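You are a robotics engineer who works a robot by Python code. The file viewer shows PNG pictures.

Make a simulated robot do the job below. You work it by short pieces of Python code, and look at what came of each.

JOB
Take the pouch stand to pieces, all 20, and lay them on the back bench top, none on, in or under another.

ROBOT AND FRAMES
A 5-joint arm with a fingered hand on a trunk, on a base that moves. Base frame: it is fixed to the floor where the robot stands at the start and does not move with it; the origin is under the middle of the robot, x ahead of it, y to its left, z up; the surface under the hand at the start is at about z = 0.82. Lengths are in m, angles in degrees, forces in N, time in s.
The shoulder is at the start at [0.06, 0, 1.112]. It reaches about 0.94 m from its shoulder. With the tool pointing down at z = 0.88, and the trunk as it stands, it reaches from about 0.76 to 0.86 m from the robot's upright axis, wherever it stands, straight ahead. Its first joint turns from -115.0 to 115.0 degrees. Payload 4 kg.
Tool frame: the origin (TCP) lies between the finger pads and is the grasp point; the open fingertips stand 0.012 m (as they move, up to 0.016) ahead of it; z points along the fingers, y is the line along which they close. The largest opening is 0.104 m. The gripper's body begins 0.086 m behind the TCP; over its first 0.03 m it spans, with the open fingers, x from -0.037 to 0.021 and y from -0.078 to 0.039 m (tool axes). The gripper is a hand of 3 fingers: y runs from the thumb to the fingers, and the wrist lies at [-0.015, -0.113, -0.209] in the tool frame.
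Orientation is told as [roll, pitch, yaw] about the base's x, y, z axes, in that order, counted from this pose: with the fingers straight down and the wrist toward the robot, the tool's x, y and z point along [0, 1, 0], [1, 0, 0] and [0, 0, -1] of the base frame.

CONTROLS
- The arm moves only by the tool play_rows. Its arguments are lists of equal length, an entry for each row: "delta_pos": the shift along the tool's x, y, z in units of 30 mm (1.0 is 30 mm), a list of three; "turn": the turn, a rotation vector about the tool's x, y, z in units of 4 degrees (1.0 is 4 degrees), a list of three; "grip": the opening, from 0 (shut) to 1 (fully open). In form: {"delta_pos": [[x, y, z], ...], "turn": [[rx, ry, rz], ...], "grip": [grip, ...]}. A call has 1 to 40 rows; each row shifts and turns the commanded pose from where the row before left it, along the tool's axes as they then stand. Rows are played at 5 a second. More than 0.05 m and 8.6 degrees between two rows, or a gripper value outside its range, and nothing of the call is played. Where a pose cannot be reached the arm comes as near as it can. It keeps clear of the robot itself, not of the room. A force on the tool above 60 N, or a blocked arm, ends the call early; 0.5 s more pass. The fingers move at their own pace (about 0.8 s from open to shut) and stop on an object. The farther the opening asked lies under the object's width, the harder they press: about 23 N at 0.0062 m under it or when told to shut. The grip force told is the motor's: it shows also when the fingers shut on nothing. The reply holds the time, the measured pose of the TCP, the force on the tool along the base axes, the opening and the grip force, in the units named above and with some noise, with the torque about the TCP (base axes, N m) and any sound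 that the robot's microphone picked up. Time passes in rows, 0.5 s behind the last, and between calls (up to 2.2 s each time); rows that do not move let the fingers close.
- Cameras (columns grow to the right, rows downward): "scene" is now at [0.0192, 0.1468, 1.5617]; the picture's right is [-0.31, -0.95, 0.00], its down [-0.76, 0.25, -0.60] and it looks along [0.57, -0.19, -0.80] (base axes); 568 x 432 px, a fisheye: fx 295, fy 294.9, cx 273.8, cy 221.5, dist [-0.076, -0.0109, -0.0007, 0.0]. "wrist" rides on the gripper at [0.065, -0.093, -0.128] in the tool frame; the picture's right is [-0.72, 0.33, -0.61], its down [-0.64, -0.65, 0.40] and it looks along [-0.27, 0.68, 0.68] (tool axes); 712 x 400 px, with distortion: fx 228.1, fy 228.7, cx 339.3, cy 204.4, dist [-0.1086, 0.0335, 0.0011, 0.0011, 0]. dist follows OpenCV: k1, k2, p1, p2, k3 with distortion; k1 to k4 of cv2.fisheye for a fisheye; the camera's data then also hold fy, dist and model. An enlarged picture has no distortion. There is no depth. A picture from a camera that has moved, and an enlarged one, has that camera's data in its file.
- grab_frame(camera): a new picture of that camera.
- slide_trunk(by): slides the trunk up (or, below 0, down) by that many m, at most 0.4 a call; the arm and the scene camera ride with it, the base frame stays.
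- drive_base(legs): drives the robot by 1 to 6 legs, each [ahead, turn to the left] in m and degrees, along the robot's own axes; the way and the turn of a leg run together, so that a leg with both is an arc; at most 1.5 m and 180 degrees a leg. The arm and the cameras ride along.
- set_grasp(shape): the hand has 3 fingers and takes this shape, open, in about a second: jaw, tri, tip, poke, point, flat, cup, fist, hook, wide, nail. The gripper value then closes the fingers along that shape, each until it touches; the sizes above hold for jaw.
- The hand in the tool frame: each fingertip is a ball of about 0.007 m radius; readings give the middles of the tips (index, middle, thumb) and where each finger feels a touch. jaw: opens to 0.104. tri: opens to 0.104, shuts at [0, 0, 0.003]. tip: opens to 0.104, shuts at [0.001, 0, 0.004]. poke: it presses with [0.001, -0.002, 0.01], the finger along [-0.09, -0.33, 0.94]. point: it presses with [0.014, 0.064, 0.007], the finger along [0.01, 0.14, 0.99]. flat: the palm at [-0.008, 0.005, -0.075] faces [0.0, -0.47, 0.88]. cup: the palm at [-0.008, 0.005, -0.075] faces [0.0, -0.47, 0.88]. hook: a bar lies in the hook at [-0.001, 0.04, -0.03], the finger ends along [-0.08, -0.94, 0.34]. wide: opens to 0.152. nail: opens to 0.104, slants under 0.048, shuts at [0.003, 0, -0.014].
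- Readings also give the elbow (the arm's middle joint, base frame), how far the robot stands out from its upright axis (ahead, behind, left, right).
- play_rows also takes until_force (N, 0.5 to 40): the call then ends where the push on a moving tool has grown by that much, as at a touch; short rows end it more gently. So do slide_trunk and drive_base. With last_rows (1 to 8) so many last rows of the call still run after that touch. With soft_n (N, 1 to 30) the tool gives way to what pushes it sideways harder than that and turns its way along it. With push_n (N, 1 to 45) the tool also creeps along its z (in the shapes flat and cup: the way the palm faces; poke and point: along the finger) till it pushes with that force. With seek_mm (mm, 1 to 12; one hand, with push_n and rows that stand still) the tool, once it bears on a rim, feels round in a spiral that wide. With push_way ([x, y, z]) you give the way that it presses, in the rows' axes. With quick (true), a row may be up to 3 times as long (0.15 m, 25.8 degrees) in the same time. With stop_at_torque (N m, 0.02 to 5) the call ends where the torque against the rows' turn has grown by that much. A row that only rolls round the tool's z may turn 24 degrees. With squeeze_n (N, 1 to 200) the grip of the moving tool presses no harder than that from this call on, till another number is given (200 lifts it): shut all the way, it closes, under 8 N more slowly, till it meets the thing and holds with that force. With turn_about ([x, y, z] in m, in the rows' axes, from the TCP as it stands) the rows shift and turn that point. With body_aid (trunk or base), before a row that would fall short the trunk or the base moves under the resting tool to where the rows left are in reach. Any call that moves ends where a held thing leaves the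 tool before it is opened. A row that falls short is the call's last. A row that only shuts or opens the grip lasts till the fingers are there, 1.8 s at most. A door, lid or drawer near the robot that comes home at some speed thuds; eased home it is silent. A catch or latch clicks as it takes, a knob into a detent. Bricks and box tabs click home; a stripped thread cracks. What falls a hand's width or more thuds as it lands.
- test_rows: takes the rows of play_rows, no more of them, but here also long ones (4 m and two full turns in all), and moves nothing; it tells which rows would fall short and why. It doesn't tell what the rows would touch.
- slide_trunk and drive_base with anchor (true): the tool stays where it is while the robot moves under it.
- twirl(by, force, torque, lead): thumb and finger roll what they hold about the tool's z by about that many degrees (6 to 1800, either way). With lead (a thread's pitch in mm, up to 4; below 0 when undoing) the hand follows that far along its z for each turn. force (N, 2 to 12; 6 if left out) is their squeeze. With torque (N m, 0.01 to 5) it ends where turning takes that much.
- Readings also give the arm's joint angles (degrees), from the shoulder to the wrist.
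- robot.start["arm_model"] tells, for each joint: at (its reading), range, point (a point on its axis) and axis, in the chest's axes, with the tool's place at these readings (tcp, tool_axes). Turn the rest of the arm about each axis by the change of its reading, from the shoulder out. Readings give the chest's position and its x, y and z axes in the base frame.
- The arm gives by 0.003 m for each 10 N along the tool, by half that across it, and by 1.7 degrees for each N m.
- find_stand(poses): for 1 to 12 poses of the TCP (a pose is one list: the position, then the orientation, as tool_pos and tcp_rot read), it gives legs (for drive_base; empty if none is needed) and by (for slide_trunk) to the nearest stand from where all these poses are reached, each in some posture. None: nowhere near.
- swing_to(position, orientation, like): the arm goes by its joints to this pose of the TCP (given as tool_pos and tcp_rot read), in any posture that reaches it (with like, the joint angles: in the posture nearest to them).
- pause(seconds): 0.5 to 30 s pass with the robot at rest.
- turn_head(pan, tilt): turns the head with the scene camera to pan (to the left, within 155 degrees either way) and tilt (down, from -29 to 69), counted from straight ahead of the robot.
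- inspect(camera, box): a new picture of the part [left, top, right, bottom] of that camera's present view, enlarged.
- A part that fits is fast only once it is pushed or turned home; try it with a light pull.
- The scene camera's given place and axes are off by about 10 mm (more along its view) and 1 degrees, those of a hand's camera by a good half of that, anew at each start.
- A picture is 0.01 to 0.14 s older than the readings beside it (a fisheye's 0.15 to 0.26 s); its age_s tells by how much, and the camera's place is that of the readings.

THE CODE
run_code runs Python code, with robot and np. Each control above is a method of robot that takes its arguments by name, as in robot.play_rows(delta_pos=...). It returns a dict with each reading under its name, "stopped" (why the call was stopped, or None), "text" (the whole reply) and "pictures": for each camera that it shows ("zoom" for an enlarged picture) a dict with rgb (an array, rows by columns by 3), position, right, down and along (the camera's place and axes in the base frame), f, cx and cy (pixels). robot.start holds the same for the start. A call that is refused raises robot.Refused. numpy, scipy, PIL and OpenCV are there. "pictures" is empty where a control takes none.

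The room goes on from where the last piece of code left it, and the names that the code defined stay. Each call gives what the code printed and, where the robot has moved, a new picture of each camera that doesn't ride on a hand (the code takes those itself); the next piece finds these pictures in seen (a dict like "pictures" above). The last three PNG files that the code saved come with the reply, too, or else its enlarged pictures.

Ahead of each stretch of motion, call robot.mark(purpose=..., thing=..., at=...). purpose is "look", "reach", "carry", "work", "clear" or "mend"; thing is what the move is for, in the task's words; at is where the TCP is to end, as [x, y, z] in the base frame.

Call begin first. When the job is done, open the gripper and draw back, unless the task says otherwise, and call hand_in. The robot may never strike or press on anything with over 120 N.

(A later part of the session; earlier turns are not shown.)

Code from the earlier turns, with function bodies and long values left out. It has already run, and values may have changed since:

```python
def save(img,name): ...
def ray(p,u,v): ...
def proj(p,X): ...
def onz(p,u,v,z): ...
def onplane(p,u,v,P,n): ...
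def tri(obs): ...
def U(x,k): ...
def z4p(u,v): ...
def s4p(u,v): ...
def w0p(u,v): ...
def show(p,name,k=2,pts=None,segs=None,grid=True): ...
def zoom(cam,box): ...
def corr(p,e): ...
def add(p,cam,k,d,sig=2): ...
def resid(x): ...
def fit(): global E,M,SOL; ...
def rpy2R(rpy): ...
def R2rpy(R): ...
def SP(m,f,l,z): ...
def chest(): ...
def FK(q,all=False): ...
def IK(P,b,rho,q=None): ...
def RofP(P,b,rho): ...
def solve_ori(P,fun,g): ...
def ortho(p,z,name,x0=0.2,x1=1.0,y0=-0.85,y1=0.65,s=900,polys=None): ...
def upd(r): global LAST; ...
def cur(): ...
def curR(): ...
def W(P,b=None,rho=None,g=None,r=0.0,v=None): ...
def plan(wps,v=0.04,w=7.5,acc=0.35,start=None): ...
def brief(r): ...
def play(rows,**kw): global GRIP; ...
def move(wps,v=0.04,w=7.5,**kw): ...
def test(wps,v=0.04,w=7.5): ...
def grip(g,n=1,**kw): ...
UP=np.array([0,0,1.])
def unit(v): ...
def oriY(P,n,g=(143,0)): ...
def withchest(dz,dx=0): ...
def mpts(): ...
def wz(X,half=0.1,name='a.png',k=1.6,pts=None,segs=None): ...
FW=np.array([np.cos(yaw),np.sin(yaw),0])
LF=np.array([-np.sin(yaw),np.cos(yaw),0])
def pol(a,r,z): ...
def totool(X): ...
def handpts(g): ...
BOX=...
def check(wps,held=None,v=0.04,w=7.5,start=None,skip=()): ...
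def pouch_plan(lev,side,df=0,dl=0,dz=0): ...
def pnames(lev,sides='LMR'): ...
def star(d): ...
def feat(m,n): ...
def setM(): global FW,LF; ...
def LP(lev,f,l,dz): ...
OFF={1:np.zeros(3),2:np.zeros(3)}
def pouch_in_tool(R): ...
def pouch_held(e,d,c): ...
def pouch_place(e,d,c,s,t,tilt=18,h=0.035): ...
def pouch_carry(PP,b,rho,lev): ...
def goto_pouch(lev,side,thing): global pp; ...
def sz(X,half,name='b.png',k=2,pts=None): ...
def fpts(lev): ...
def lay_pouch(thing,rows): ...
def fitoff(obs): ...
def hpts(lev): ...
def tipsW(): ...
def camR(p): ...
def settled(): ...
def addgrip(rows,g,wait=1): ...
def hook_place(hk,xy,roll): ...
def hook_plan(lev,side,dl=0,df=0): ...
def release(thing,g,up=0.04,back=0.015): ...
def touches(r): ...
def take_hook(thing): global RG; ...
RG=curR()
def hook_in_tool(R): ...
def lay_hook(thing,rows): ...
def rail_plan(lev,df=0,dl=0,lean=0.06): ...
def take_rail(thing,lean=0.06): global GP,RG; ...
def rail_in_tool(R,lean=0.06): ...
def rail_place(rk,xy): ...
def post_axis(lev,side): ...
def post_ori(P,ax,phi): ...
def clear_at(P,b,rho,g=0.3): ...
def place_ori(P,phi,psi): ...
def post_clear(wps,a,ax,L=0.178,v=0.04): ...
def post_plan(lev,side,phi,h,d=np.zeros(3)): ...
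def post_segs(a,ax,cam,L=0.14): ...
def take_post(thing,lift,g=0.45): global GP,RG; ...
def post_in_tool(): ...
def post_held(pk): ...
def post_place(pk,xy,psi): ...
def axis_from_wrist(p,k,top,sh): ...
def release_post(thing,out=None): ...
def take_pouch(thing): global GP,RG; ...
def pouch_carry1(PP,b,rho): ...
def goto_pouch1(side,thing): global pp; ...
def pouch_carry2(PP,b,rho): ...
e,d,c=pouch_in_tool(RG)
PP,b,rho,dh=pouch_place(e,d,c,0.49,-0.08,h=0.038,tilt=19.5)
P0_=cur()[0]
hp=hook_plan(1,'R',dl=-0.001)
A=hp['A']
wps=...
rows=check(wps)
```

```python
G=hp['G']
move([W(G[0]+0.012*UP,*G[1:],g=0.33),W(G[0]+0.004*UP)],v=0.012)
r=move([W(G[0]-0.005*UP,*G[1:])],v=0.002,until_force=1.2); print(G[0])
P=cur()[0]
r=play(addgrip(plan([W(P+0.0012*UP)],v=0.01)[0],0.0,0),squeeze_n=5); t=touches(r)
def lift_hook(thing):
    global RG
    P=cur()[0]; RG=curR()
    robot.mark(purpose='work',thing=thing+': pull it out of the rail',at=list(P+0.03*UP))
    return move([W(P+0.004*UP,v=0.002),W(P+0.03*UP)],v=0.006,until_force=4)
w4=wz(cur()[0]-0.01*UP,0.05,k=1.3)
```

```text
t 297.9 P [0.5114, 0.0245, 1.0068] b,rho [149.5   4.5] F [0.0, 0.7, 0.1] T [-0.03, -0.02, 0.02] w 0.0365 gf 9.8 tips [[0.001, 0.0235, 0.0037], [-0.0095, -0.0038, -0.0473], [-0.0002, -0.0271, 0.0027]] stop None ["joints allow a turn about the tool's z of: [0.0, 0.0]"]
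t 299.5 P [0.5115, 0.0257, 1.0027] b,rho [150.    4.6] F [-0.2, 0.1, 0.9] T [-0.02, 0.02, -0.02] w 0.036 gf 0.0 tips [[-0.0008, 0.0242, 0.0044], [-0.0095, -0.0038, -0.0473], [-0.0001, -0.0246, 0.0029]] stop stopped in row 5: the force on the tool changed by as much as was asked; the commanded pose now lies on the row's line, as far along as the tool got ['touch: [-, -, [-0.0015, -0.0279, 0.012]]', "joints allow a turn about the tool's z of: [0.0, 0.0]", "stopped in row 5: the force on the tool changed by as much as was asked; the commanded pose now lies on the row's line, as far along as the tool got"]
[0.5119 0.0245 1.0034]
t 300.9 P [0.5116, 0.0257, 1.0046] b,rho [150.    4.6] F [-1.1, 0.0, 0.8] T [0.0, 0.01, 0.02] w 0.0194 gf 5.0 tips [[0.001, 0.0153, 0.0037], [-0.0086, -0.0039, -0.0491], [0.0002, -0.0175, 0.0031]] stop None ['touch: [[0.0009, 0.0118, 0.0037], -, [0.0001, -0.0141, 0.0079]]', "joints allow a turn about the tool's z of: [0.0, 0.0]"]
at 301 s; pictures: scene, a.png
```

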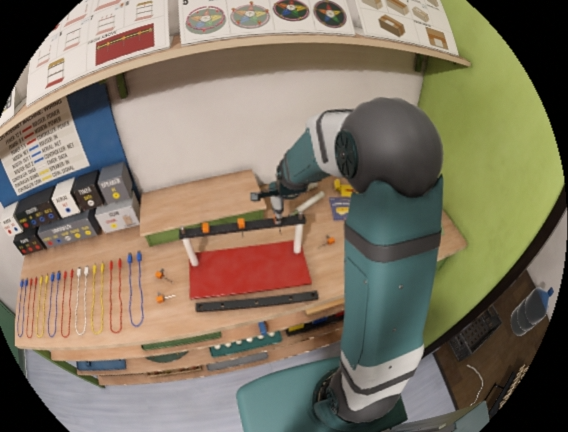

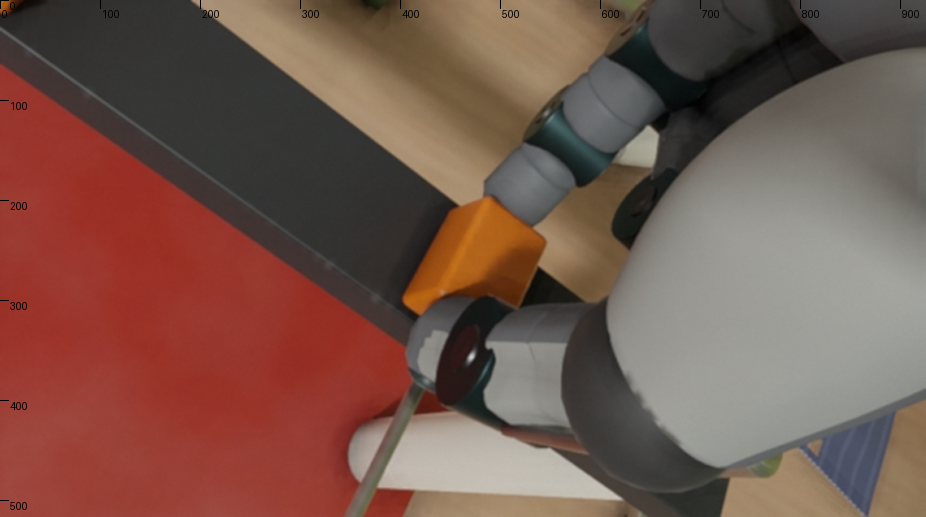

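```python
import inspect as _i
print(BOX)
print(cur())
```

```text
{'shelf': ([0.64, -0.8, 1.38], [1, 1.2, 1.8]), 'table': ([0.3, -0.75, 0.7], [1, 1.2, 0.8205]), 'rwall': ([0, -1, 0], [1, -0.72, 2]), 'wall': ([0.88, -1, 0], [1.2, 1, 2]), 'riser': ([0.635, 0.015, 0.8], [0.9, 0.49, 0.9]), 'rods': ([0.452, 0.015, 0.98], [0.51, 0.235, 1.0]), 'base': ([0.385, -0.065, 0.8], [0.57, 0.32, 0.83]), 'postL1': ([0.505, 0.275, 0.82], [0.545, 0.305, 1.013]), 'postR1': ([0.49, -0.053, 0.82], [0.527, -0.029, 0.975]), 'rail1': ([0.488, -0.057, 0.974], [0.524, 0.12, 0.99]), 'pinR': ([0.494, -0.048, 0.97], [0.511, -0.034, 1.013]), 'rail1L': ([0.497, 0.0, 0.974], [0.537, 0.305, 1.005])}
(array([0.5116, 0.0257, 1.0046]), np.float64(150.0), np.float64(4.6))
at 301 s; pictures: none, as the robot has not moved
```

```python
s=corr(robot.grab_frame(camera='scene')['pictures']['scene'],E[0])
ortho(s,0.825,'o.png')
wz(cur()[0],0.09,'a.png')
```

```text
at 301 s; pictures: o.png, a.png
```

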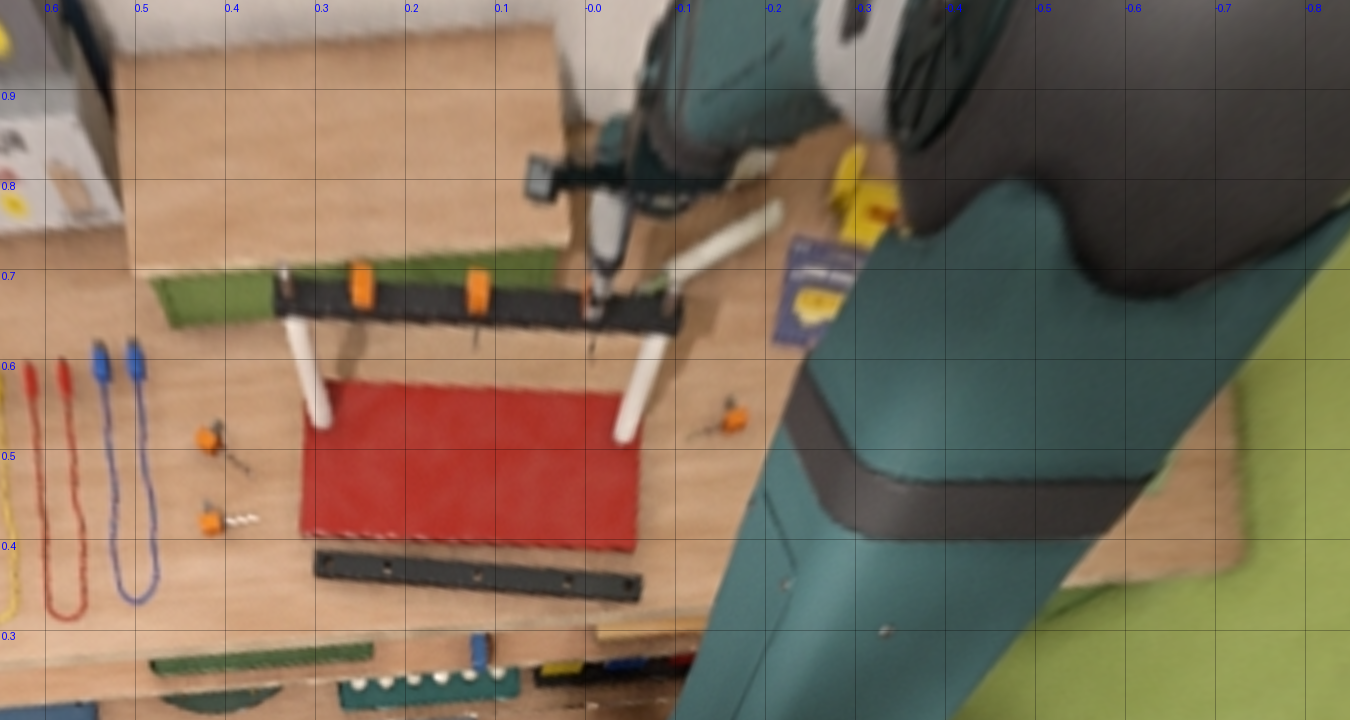

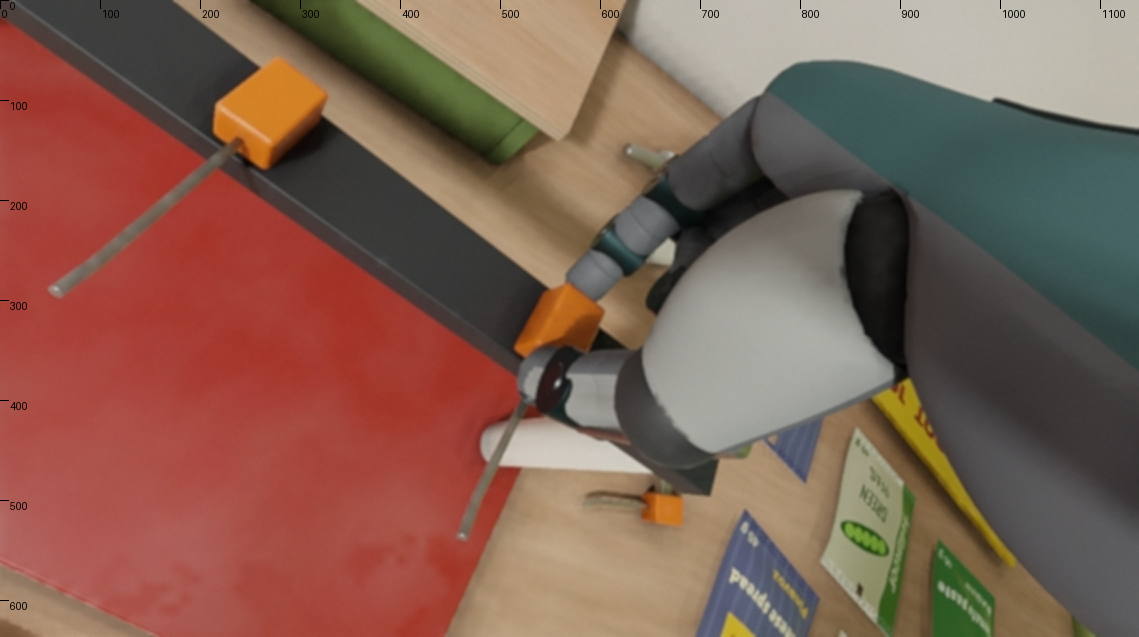

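```python
r=lift_hook('the lower right hook')
print(touches(r))
z=wz(cur()[0]-[0,0,0.02],0.09,'a.png',pts=hpts(1))
```

```text
t 303.1 P [0.511, 0.0263, 1.0331] b,rho [150.    4.6] F [-0.5, -0.3, 0.1] T [-0.01, 0.02, -0.01] w 0.0194 gf 5.1 tips [[0.0002, 0.0158, 0.0034], [-0.0091, -0.0029, -0.0572], [-0.0004, -0.0165, 0.0027]] stop None ['touch: [[-0.0005, 0.0118, 0.0035], -, [-0.0002, -0.0116, 0.0045]]', "joints allow a turn about the tool's z of: [0.0, 0.0]"]
[[-0.0005, 0.0118, 0.0035], None, [-0.0002, -0.0116, 0.0045]]
at 303 s; pictures: scene, a.png
```

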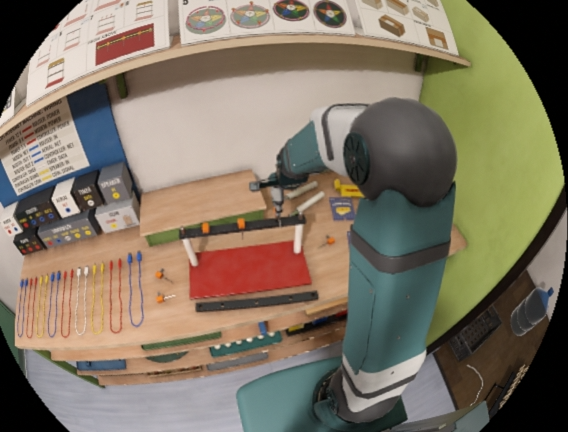

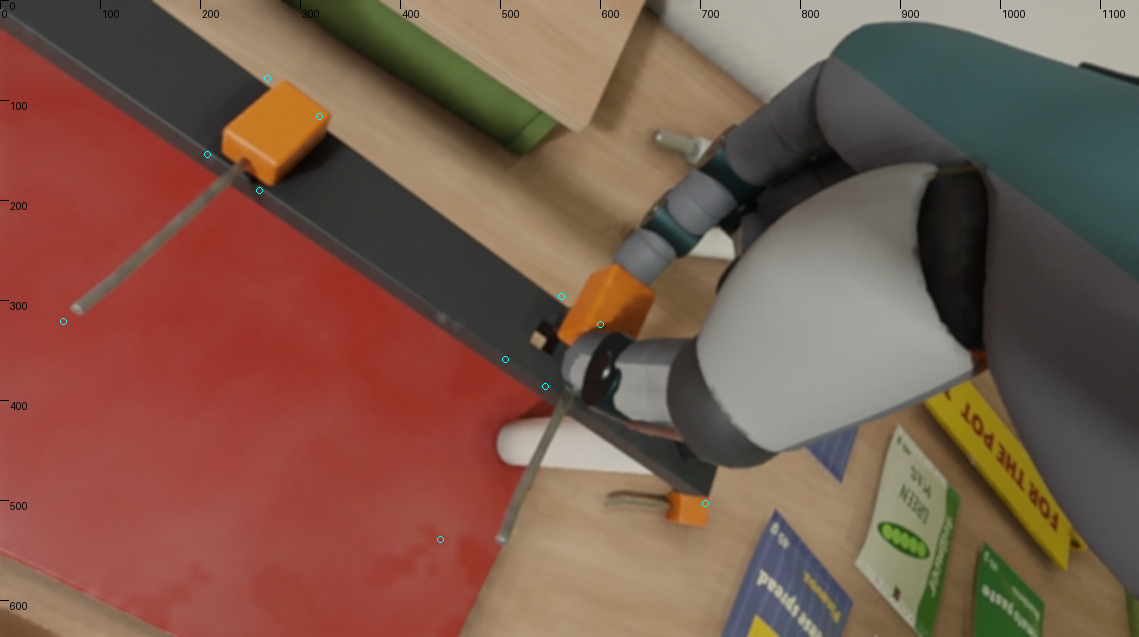

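```python
w=corr(robot.grab_frame(camera='wrist')['pictures']['wrist'],E[1])
ortho(w,0.823,'o.png',x0=0.25,x1=0.9,y0=-0.8,y1=0.1,s=1300)
hk=hook_in_tool(RG)
for xy,roll in [((0.425,-0.53),55),((0.585,0.415),-52),((0.335,0.41),-52)]:
    hook_place(hk,xy,roll)
RG_hook=RG.copy()
rp=rail_plan(1,lean=0.02); Rr=RofP(*rp['G']); rk=rail_in_tool(Rr,0.02)
for xy in [(0.605,0.14),(0.605,0.18),(0.605,0.22)]: rail_place(rk,xy)
for side in 'RL':
  for phi in (55,66,78,88):
    try:
        sp=post_plan(1,side,phi,0.085); RG=sp['R']; pk=post_in_tool(); print(side,phi,sp['G'])
        for xy in [(0.63,-0.11),(0.41,-0.17)]: post_place(pk,xy,5)
    except Exception as e: print(side,phi,e)
RG=RG_hook
```

```text
place [ 0.425  -0.53    0.8425] 118.11239247982233 72.53527897480218 hook low -0.01970597165587015 hand low -0.020025886979650093 rod to [ 0.4551 -0.4761  0.8381] peg [ 0.4499 -0.5338  0.8228]
place [0.585  0.415  0.8446] 123.91503190134307 -66.82394092066039 hook low -0.024121402123541514 hand low -0.01584048401207084 rod to [0.5926 0.3541 0.8366] peg [0.6111 0.4102 0.8268]
place [0.335  0.41   0.8446] 123.91618189521937 -66.82530031536575 hook low -0.024121402123518522 hand low -0.015840484012020293 rod to [0.3593 0.3536 0.8366] peg [0.3614 0.4127 0.8268]
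place [0.607  0.1402 0.8332] 141.67150580633486 17.588489689110038 ends [0.6153 0.3197 0.8273] [ 0.5947 -0.0397  0.8273]
place [0.607  0.1803 0.8332] 141.6715831674787 17.58792609511127 ends [0.604  0.36   0.8273] [0.606  0.     0.8273]
place [0.607  0.2205 0.8332] 141.67167858473152 17.58738957938062 ends [0.5932 0.3996 0.8273] [0.6168 0.0404 0.8273]
R 55 (array([ 0.5106, -0.0433,  0.9163]), np.float64(114.97371890295294), np.float64(67.20312135545534))
place (array([  8.,  55.,  98., -18., -54.]), np.True_, {'hand-table': -0.003, 'hand-rods': 0.028, 'hand-postR1': -0.027, 'hand-rail1': -0.025, 'hand-pinR': -0.036, 'hand-rail1L': 0.012, 'arm-rods': 0.028, 'arm-postR1': -0.01, 'arm-rail1': -0.025, 'arm-pinR': -0.036, 'arm-rail1L': 0.013}) 134.75784958371298 -53.58200119782581 [ 0.63  -0.11   0.833] ends [ 0.6761 -0.1841  0.8315] [ 0.5818 -0.0331  0.8315]
place (array([ 20.,  44., 136., -45., -54.]), np.True_, {'hand-table': -0.003}) 134.75813900993185 -53.5803826274982 [ 0.41  -0.17   0.833] ends [ 0.4399 -0.252   0.8315] [ 0.3787 -0.0848  0.8315]
R 66 (array([ 0.5102, -0.0435,  0.916 ]), np.float64(106.66593917226834), np.float64(75.04949240678945))
place (array([  9.,  55.,  93.,  -7., -40.]), np.True_, {'hand-table': -0.002, 'hand-rods': 0.028, 'hand-postR1': -0.038, 'hand-rail1': -0.005, 'hand-pinR': -0.018, 'hand-rail1L': 0.014, 'arm-postR1': 0.01, 'arm-rail1': -0.005, 'arm-pinR': -0.018, 'arm-rail1L': 0.028}) 141.18948659640174 -40.27875642412278 [ 0.63   -0.11    0.8334] ends [ 0.6628 -0.1905  0.8315] [ 0.5953 -0.0258  0.8315]
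place (array([ 21.,  41., 133., -33., -40.]), np.True_, {'hand-table': -0.002}) 141.18980219840284 -40.27688058252656 [ 0.41   -0.17    0.8334] ends [ 0.4251 -0.2556  0.8315] [ 0.3939 -0.0804  0.8315]
R 78 (array([ 0.5099, -0.0436,  0.9157]), np.float64(97.26817274931958), np.float64(82.75313921413525))
place (array([ 10.,  56.,  88.,   2., -22.]), np.True_, {'hand-table': -0.001, 'hand-rods': 0.011, 'hand-postR1': -0.019, 'hand-rail1': -0.025, 'hand-pinR': -0.008, 'hand-rail1L': -0.006, 'arm-postR1': 0.026, 'arm-rail1': 0.011, 'arm-pinR': 0.003}) 146.1636791429515 -21.83549098328948 [ 0.63   -0.11    0.8337] ends [ 0.6408 -0.1958  0.8315] [ 0.6181 -0.0193  0.8315]
place (array([ 23.,  40., 130., -24., -22.]), np.True_, {'hand-table': -0.001}) 146.16403554265767 -21.833310731067193 [ 0.41   -0.17    0.8337] ends [ 0.4017 -0.2561  0.8315] [ 0.4183 -0.0789  0.8315]
R 88 (array([ 0.5097, -0.0437,  0.9154]), np.float64(89.30711928470362), np.float64(88.83246367340675))
place (array([11., 56., 87.,  5., -4.]), np.True_, {'hand-table': 0.001, 'hand-rods': 0.023, 'hand-postR1': 0.002, 'hand-rail1': -0.004, 'hand-pinR': 0.013, 'hand-rail1L': -0.006, 'arm-postR1': 0.034, 'arm-rail1': 0.019, 'arm-pinR': 0.013}) 147.94511404039238 -3.7520404926665227 [ 0.63  -0.11   0.834] ends [ 0.6177 -0.1952  0.8315] [ 0.6427 -0.019   0.8315]
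place (array([ 24.,  40., 129., -21.,  -4.]), np.True_, {'hand-table': 0.001}) 147.94551194874967 -3.7496851459589955 [ 0.41  -0.17   0.834] ends [ 0.3786 -0.2502  0.8315] [ 0.4431 -0.0842  0.8315]
L 55 (array([0.5278, 0.2878, 0.9163]), np.float64(115.35036231811245), np.float64(65.74745169994128))
place (array([  8.,  55.,  98., -18., -54.]), np.True_, {'hand-table': -0.003, 'hand-rods': 0.028, 'hand-postR1': -0.027, 'hand-rail1': -0.025, 'hand-pinR': -0.036, 'hand-rail1L': 0.012, 'arm-rods': 0.028, 'arm-postR1': -0.01, 'arm-rail1': -0.025, 'arm-pinR': -0.036, 'arm-rail1L': 0.013}) 134.75784285694198 -53.58201241705372 [ 0.63  -0.11   0.833] ends [ 0.6761 -0.1841  0.8315] [ 0.5818 -0.0331  0.8315]
place (array([ 20.,  44., 136., -45., -54.]), np.True_, {'hand-table': -0.003}) 134.75813228314038 -53.58039384694441 [ 0.41  -0.17   0.833] ends [ 0.4399 -0.252   0.8315] [ 0.3787 -0.0848  0.8315]
L 66 (array([0.5275, 0.2875, 0.9161]), np.float64(107.04036390045336), np.float64(73.68205235581404))
place (array([  9.,  55.,  93.,  -7., -40.]), np.True_, {'hand-table': -0.002, 'hand-rods': 0.028, 'hand-postR1': -0.038, 'hand-rail1': -0.005, 'hand-pinR': -0.018, 'hand-rail1L': 0.014, 'arm-postR1': 0.01, 'arm-rail1': -0.005, 'arm-pinR': -0.018, 'arm-rail1L': 0.028}) 141.18947649992833 -40.27878300224893 [ 0.63   -0.11    0.8334] ends [ 0.6628 -0.1905  0.8315] [ 0.5953 -0.0258  0.8315]
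place (array([ 21.,  41., 133., -33., -40.]), np.True_, {'hand-table': -0.002}) 141.18979210187382 -40.27690716115055 [ 0.41   -0.17    0.8334] ends [ 0.4251 -0.2556  0.8315] [ 0.3939 -0.0804  0.8315]
L 78 (array([0.5273, 0.2872, 0.9157]), np.float64(97.64192468819209), np.float64(81.4432490621033))
place (array([ 10.,  56.,  88.,   2., -22.]), np.True_, {'hand-table': -0.001, 'hand-rods': 0.011, 'hand-postR1': -0.019, 'hand-rail1': -0.025, 'hand-pinR': -0.008, 'hand-rail1L': -0.006, 'arm-postR1': 0.026, 'arm-rail1': 0.011, 'arm-pinR': 0.003}) 146.16367928957243 -21.835490140611004 [ 0.63   -0.11    0.8337] ends [ 0.6408 -0.1958  0.8315] [ 0.6181 -0.0193  0.8315]
place (array([ 23.,  40., 130., -24., -22.]), np.True_, {'hand-table': -0.001}) 146.16403568928055 -21.833309888377283 [ 0.41   -0.17    0.8337] ends [ 0.4017 -0.2561  0.8315] [ 0.4183 -0.0789  0.8315]
L 88 (array([0.5272, 0.287 , 0.9154]), np.float64(89.68137134770703), np.float64(87.54209621005188))
place (array([11., 56., 87.,  5., -4.]), np.True_, {'hand-table': 0.001, 'hand-rods': 0.023, 'hand-postR1': 0.002, 'hand-rail1': -0.004, 'hand-pinR': 0.013, 'hand-rail1L': -0.006, 'arm-postR1': 0.034, 'arm-rail1': 0.019, 'arm-pinR': 0.013}) 147.94511402471815 -3.7520410541962756 [ 0.63  -0.11   0.834] ends [ 0.6177 -0.1952  0.8315] [ 0.6427 -0.019   0.8315]
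place (array([ 24.,  40., 129., -21.,  -4.]), np.True_, {'hand-table': 0.001}) 147.94551193307464 -3.749685707491331 [ 0.41  -0.17   0.834] ends [ 0.3786 -0.2502  0.8315] [ 0.4431 -0.0842  0.8315]
at 303 s; pictures: o.png
```

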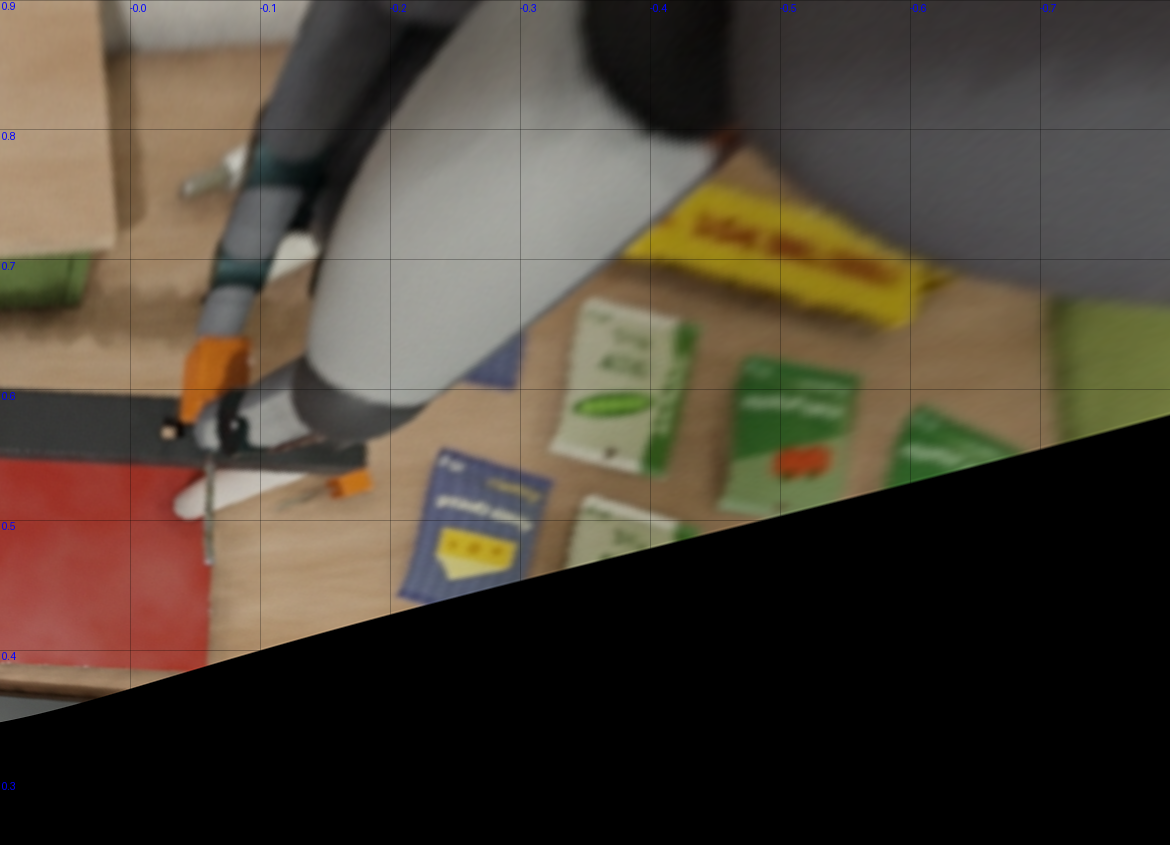

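```python
PP,b,rho=hook_place(hk,(0.422,-0.533),55)
P0=cur()[0]
wps=[W(P0+[-0.012,-0.02,0.027],r=0.02,v=0.025),W([0.465,-0.16,1.05],142,22,r=0.1,v=0.05),W(PP+[0,0.015,0.06],b,rho,r=0.04,v=0.05),W(PP+0.006*UP,b,rho,v=0.02)]
rows=check(wps,hk[4],v=0.05); test(rows)
```

```text
place [ 0.422  -0.533   0.8425] 118.11242130167031 72.53530210069043 hook low -0.019705971655836693 hand low -0.02002588697964698 rod to [ 0.4525 -0.4793  0.8381] peg [ 0.4468 -0.5369  0.8228]
20 rows [ -1.  10.  98. -43.   5.] [ 55.  63. 128.  19.  73.] {'hand-table': (0.009, 20), 'hand-rods': (0.022, 0), 'hand-rail1': (0.031, 0), 'hand-pinR': (0.032, 3), 'hand-rail1L': (0.016, 0), 'held-table': (0.008, 20), 'held-rods': (0.002, 0), 'held-rail1': (0.012, 0), 'held-pinR': (0.013, 3), 'held-rail1L': (-0.003, 0)}
Traceback (most recent call last):
  File "code121", line 4, in <module>
    rows=check(wps,hk[4],v=0.05); test(rows)
                                  ~~~~^^^^^^
  File "code16", line 62, in test
    rows,X,Q,Rs=plan(wps,v,w); print(len(X)-1,'rows; q range',Q.min(0).round(),Q.max(0).round())
                ~~~~^^^^^^^^^
  File "code16", line 12, in plan
    S=[np.r_[P,b,rho,GRIP,v if wps[0]['v'] is None else wps[0]['v']]]
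                               ~~~^^^
KeyError: 0
at 303 s; pictures: none, as the robot has not moved
```

```python
print(robot.test_rows(**rows)['text'][:300])
z=lay_hook('the lower right hook',rows)
```

```text
every row is in reach
fingertips at the last pose, as now bent (base frame): [[0.424, -0.551, 0.848], [0.374, -0.521, 0.874], [0.432, -0.519, 0.851]]
t 307.5 P [0.426, -0.5333, 0.8509] b,rho [118.   72.6] F [0.5, -0.2, -0.8] T [-0.02, -0.01, 0.0] w 0.0196 gf 4.5 tips [[0.0002, 0.0158, 0.0034], [-0.0091, -0.0029, -0.0572], [-0.0004, -0.0165, 0.0027]] stop None ['touch: [[0.0002, 0.0112, 0.0038], -, [0.0003, -0.0103, 0.0042]]', "joints allow a turn about the tool's z of: [0.0, 0.0]"]
t 308.9 P [0.4209, -0.5346, 0.8413] b,rho [117.9  72.4] F [0.2, 0.2, 0.8] T [0.0, -0.03, 0.02] w 0.0196 gf 5.2 tips [[0.0002, 0.0158, 0.0034], [-0.0091, -0.0029, -0.0572], [-0.0004, -0.0165, 0.0027]] stop None ['touch: [[-0.0002, 0.0121, 0.0038], -, [-0.0002, -0.012, 0.0048]]', "joints allow a turn about the tool's z of: [0.0, 0.0]"]
t 311.6 P [0.409, -0.533, 0.8879] b,rho [118.   72.3] F [0.3, -0.3, -0.2] T [0.01, 0.03, -0.01] w 0.0425 gf 0.0 tips [[0.0001, 0.0278, 0.0037], [-0.0093, -0.0044, -0.0466], [-0.0001, -0.0295, 0.0032]] stop None ["joints allow a turn about the tool's z of: [0.0, 0.0]"]
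at 312 s; pictures: scene, c.png
```

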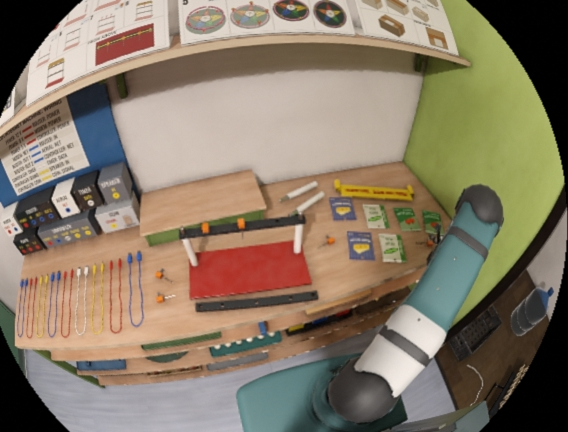

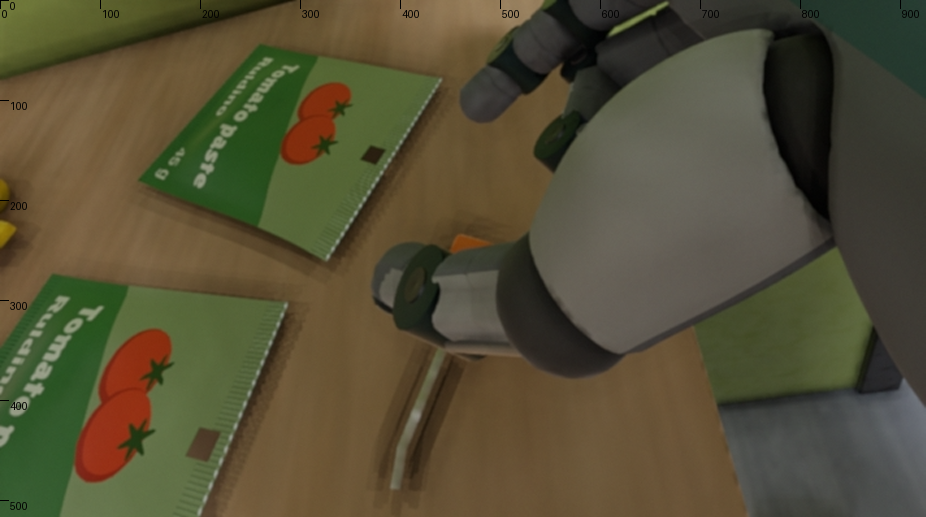

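```python
s=corr(robot.grab_frame(camera='scene')['pictures']['scene'],E[0])
z=sz([0.55,-0.18,0.825],0.3,'b.png',k=1.2)
ortho(z,0.825,'o.png',x0=0.28,x1=0.9,y0=-0.55,y1=0.15,s=1400)
hp=hook_plan(1,'M',dl=-0.002)
P0=cur()[0]
wps=[W(P0+[0.01,0.05,0.07],r=0.06,v=0.05),W([0.47,-0.14,1.07],140,20,r=0.1,v=0.05),W(hp['A'][0]+[-0.005,-0.03,0.025],hp['A'][1],hp['A'][2],g=0.33,r=0.03,v=0.05),W(*hp['A'],g=0.33,v=0.02)]
rows=check(wps,v=0.05); print(hp)
```

```text
20 rows [-11.   8. 104. -42.  17.] [ 56.  56. 130.  18.  72.] {'hand-table': (0.047, 0), 'hand-rods': (0.027, 20), 'hand-rail1': (0.031, 20), 'hand-pinR': (0.041, 15), 'hand-rail1L': (0.013, 20)}
{'A': (array([0.5168, 0.1236, 1.0336]), np.float64(148.79968235786745), np.float64(16.988368402764017)), 'B': (array([0.5168, 0.1236, 1.0126]), np.float64(148.79976034949235), np.float64(16.98774553370683)), 'G': (array([0.5168, 0.1236, 1.0034]), np.float64(148.79979443268815), np.float64(16.987473325322515)), 'R': array([[ 0.0668,  0.9917, -0.1101],
       [ 0.9862, -0.0488,  0.1582],
       [ 0.1515, -0.1191, -0.9812]])}
at 312 s; pictures: b.png, o.png
```

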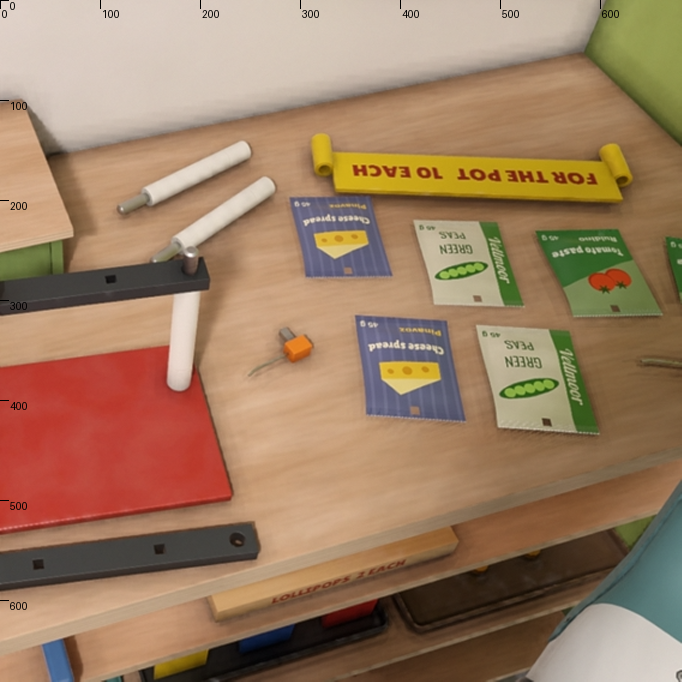

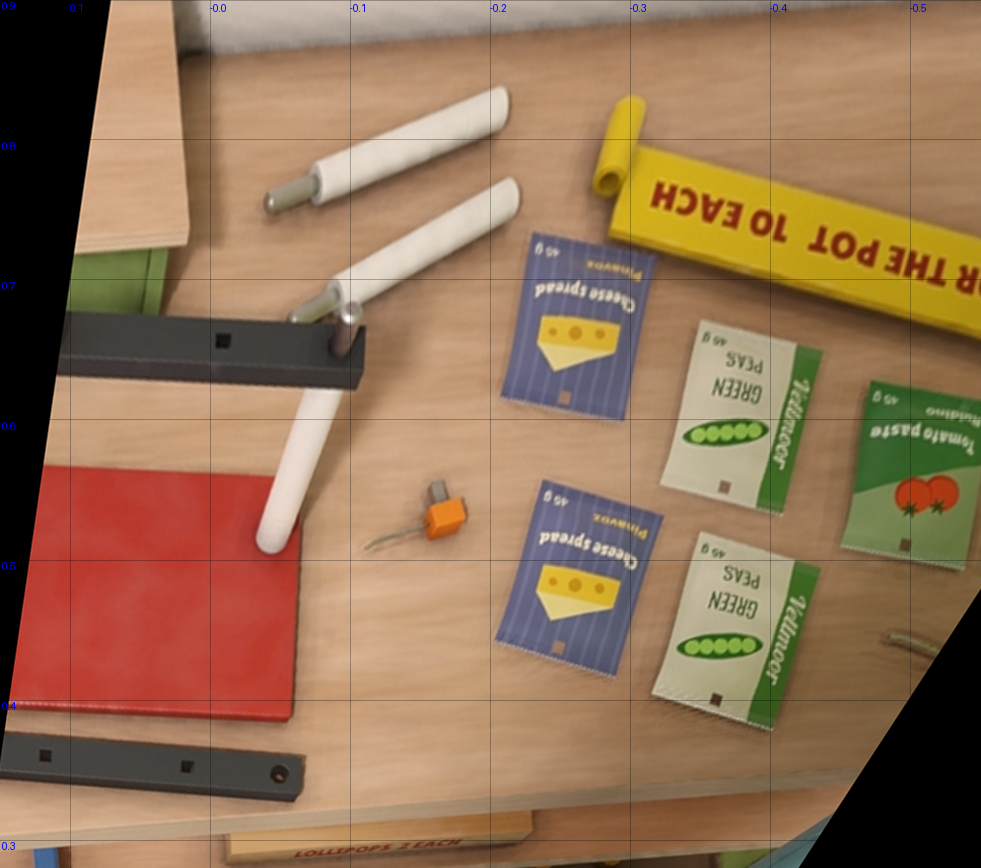

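```python
robot.mark(purpose='reach',thing='the lower middle hook',at=list(hp['G'][0]))
r=play(rows)
z=wz(hp['G'][0],0.07,'a.png',pts=hpts(1))
```

```text
t 316.2 P [0.5164, 0.122, 1.0363] b,rho [148.6  16.9] F [0.2, -0.2, -0.3] T [0.0, 0.02, -0.01] w 0.0348 gf 0.1 tips [[0.0005, 0.0253, 0.0041], [-0.0093, -0.0044, -0.0466], [-0.0003, -0.0267, 0.0028]] stop None ["joints allow a turn about the tool's z of: [0.0, 0.0]"]
at 316 s; pictures: scene, a.png
```

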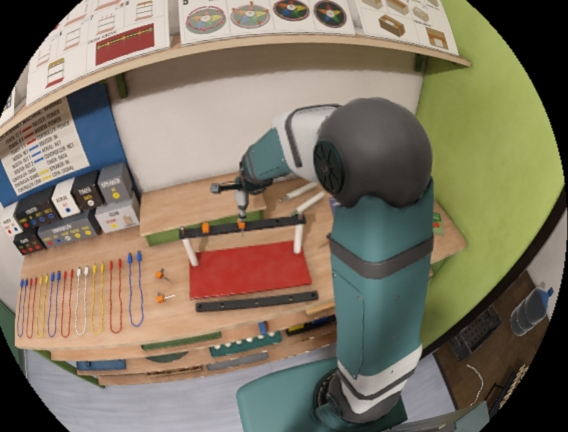

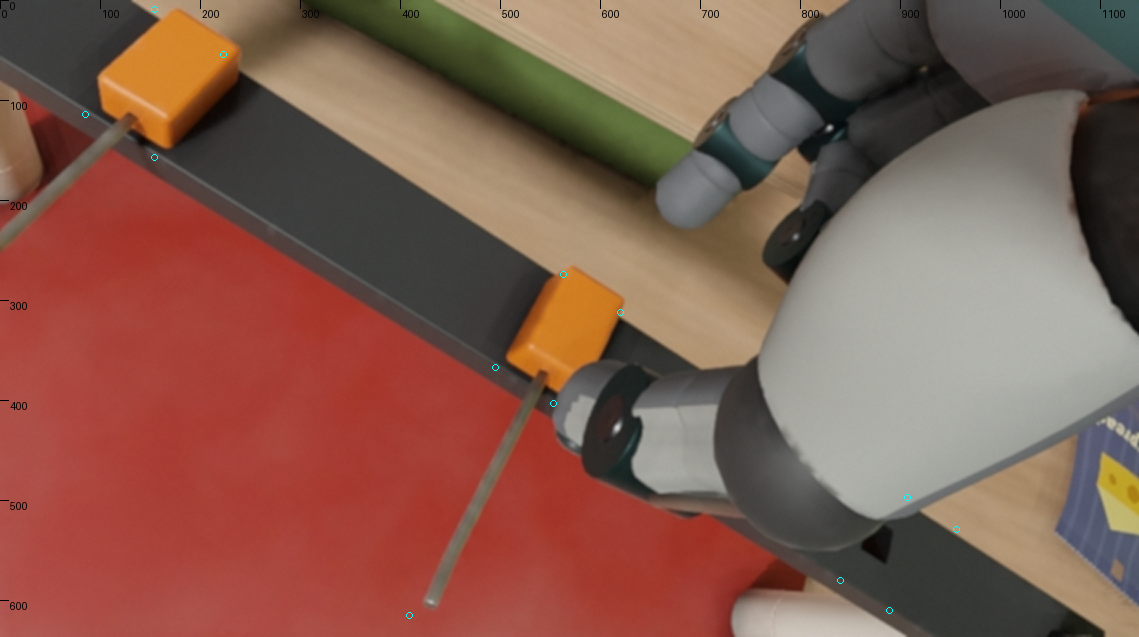

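```python
z=corr(wz(hp['G'][0],0.07,'a.png',pts=hpts(1)),E[1])
H=hpts(1); print(H.round(4)); print((proj(z,H)*1.6).round())
```

```text
[[ 0.5115  0.2327  0.9885]
 [ 0.5107  0.2171  0.9885]
 [ 0.5066  0.1323  0.9885]
 [ 0.5058  0.1167  0.9885]
 [ 0.5016  0.032   0.9885]
 [ 0.5009  0.0163  0.9885]
 [ 0.5312  0.2317  1.0063]
 [ 0.5304  0.2161  1.0063]
 [ 0.5262  0.1314  1.0063]
 [ 0.5255  0.1157  1.0063]
 [ 0.5213  0.031   1.0063]
 [ 0.5205  0.0154  1.0063]
 [ 0.4631  0.2273  0.9929]
 [ 0.4582  0.1269  0.9929]
 [ 0.4532  0.0265  0.9929]
 [ 0.5132  0.3042  0.9885]
 [ 0.4955 -0.0549  0.9885]]
[[  85.  114.]
 [ 154.  157.]
 [ 495.  367.]
 [ 553.  403.]
 [ 841.  581.]
 [ 889.  611.]
 [ 154.    9.]
 [ 223.   54.]
 [ 563.  275.]
 [ 621.  312.]
 [ 907.  498.]
 [ 956.  529.]
 [ -99.  336.]
 [ 409.  615.]
 [ 822.  842.]
 [-266.  -91.]
 [1098.  748.]]
at 316 s; pictures: a.png
```

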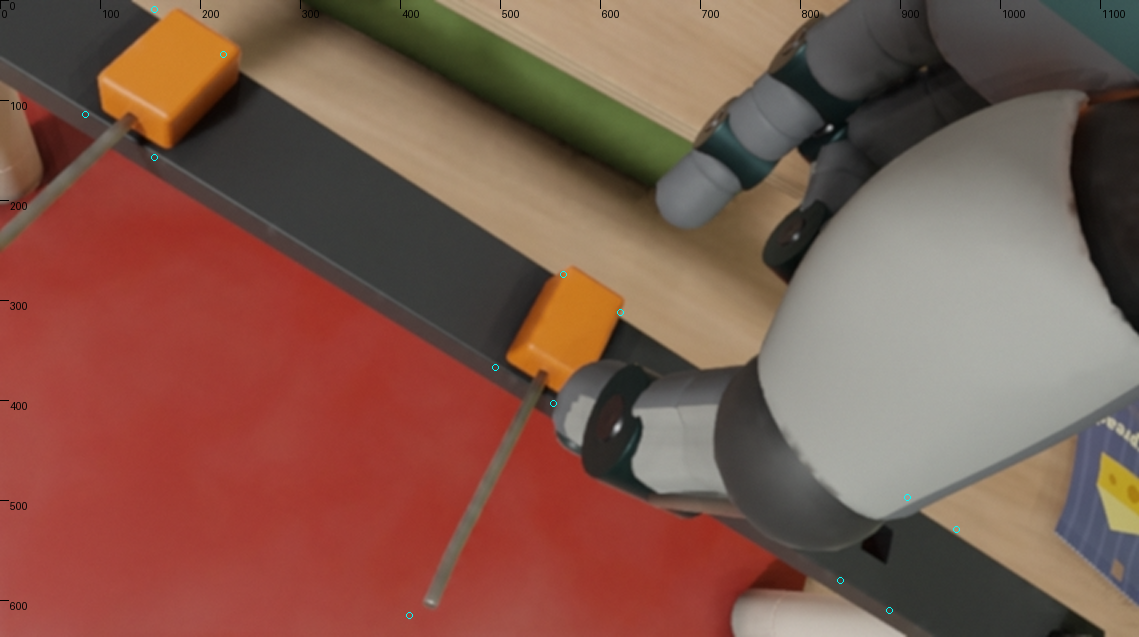

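```python
for i,(u,v) in {0:(101,108),1:(170,149),2:(506,357),3:(560,392),6:(176,7),7:(241,47),8:(572,264),9:(625,299),13:(430,603)}.items():
    X=onz(z,U(u,1.6),U(v,1.6),H[i][2]); print(i,((X-H[i])@np.array([FW,LF]).T).round(4))
print(robot.pause.__doc__ if hasattr(robot.pause,'__doc__') else '', z['position'], cur())
```

```text
0 [ 0.0028 -0.0011]
1 [ 0.0031 -0.0012]
2 [ 0.0032 -0.0009]
3 [ 0.0029 -0.0003]
6 [ 0.003  -0.0024]
7 [ 0.0035 -0.0015]
8 [ 0.0033 -0.0005]
9 [0.0032 0.0005]
13 [ 0.0033 -0.0025]
None [0.4538 0.1702 1.1822] (array([0.5164, 0.122 , 1.0363]), np.float64(148.6), np.float64(16.9))
at 316 s; pictures: none, as the robot has not moved
```

```python
OFF[1]=OFF[1]+0.003*FW
hp=hook_plan(1,'M',dl=-0.0025)
G=hp['G']
r=move([W(G[0]+0.004*UP,G[1],G[2],g=0.33)],v=0.014)
if not r['stopped']:
    r=move([W(G[0]-0.002*UP,G[1],G[2])],v=0.003,until_force=1.2)
    P=cur()[0]; print('contact dz',P[2]-G[0][2], r['stopped'])
    rows=plan([W(P+0.0012*UP)],v=0.003)[0]
    r=play(addgrip(rows,0.0,1),squeeze_n=5); print(touches(r))
z=wz(cur()[0],0.07,'a.png',pts=hpts(1))
```

```text
t 317.6 P [0.5194, 0.1244, 1.0067] b,rho [148.8  17.1] F [0.0, -0.6, -0.7] T [-0.02, 0.0, 0.02] w 0.0348 gf 0.1 tips [[0.0005, 0.0253, 0.0041], [-0.0093, -0.0044, -0.0466], [-0.0003, -0.0267, 0.0028]] stop None ["joints allow a turn about the tool's z of: [0.0, 0.0]"]
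t 319.1 P [0.5199, 0.1236, 1.0033] b,rho [148.8  17. ] F [-0.5, 0.4, 0.1] T [0.01, 0.03, 0.01] w 0.0347 gf 0.2 tips [[0.0005, 0.0253, 0.0041], [-0.0093, -0.0044, -0.0466], [-0.0003, -0.0267, 0.0028]] stop stopped in row 4: the force on the tool changed by as much as was asked; the commanded pose now lies on the row's line, as far along as the tool got ['touch: [-, -, [-0.0007, -0.0287, 0.0113]]', "joints allow a turn about the tool's z of: [0.0, 0.0]", "stopped in row 4: the force on the tool changed by as much as was asked; the commanded pose now lies on the row's line, as far along as the tool got"]
contact dz -0.00011707444039643633 stopped in row 4: the force on the tool changed by as much as was asked; the commanded pose now lies on the row's line, as far along as the tool got
t 321.3 P [0.5206, 0.1247, 1.005] b,rho [148.9  17.1] F [-0.6, 0.1, 3.1] T [-0.02, 0.07, 0.01] w 0.0155 gf 5.3 tips [[-0.0004, 0.0137, 0.0044], [-0.0087, -0.0033, -0.0512], [0.0, -0.0198, 0.0028]] stop None ['mean force: [-0.76, 0.07, 1.65]', 'touch: [[0.0003, 0.0081, 0.0051], -, [0.0001, -0.0168, 0.0055]]', "joints allow a turn about the tool's z of: [0.0, 0.0]"]
[[0.0003, 0.0081, 0.0051], None, [0.0001, -0.0168, 0.0055]]
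at 321 s; pictures: scene, a.png
```

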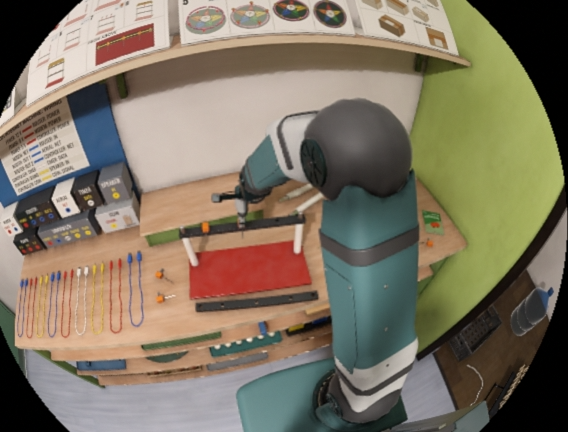

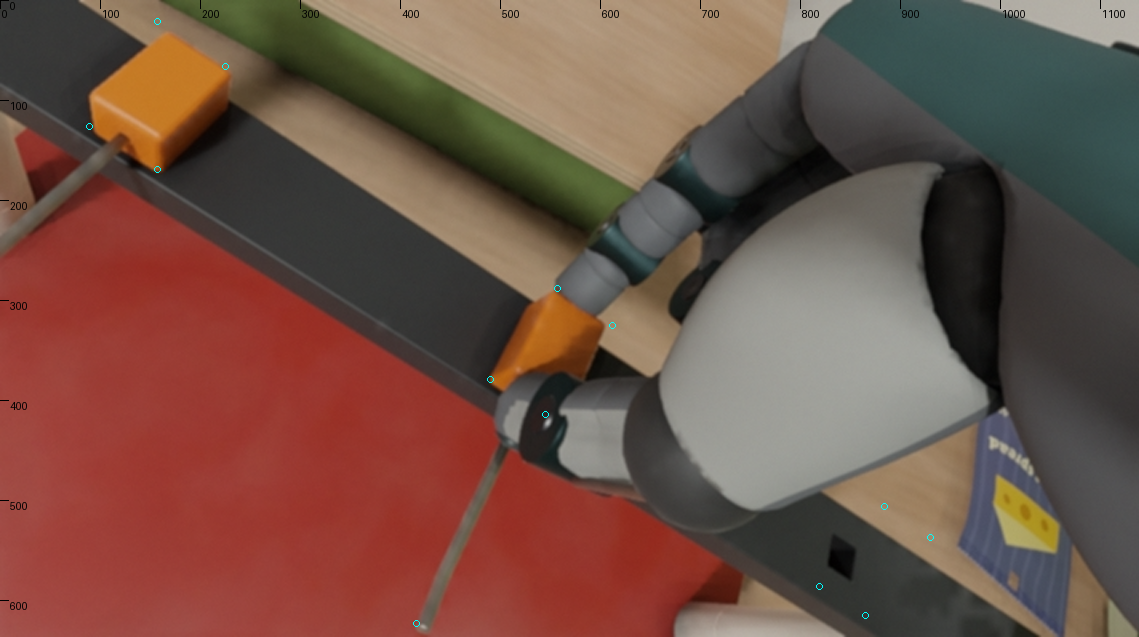

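```python
r=lift_hook('the lower middle hook')
print(touches(r))
z=wz(cur()[0]-[0,0,0.02],0.09,'a.png',pts=hpts(1))
```

```text
t 323.6 P [0.5199, 0.124, 1.0338] b,rho [148.8  17. ] F [0.0, -0.6, -0.4] T [0.0, -0.01, 0.0] w 0.0151 gf 4.8 tips [[-0.0004, 0.0137, 0.0044], [-0.0079, -0.0022, -0.0569], [0.0, -0.0198, 0.0028]] stop None ['touch: [[-0.0008, 0.0078, 0.0058], -, [-0.0005, -0.0136, 0.0049]]', "joints allow a turn about the tool's z of: [0.0, 0.0]"]
[[-0.0008, 0.0078, 0.0058], None, [-0.0005, -0.0136, 0.0049]]
at 324 s; pictures: scene, a.png
```

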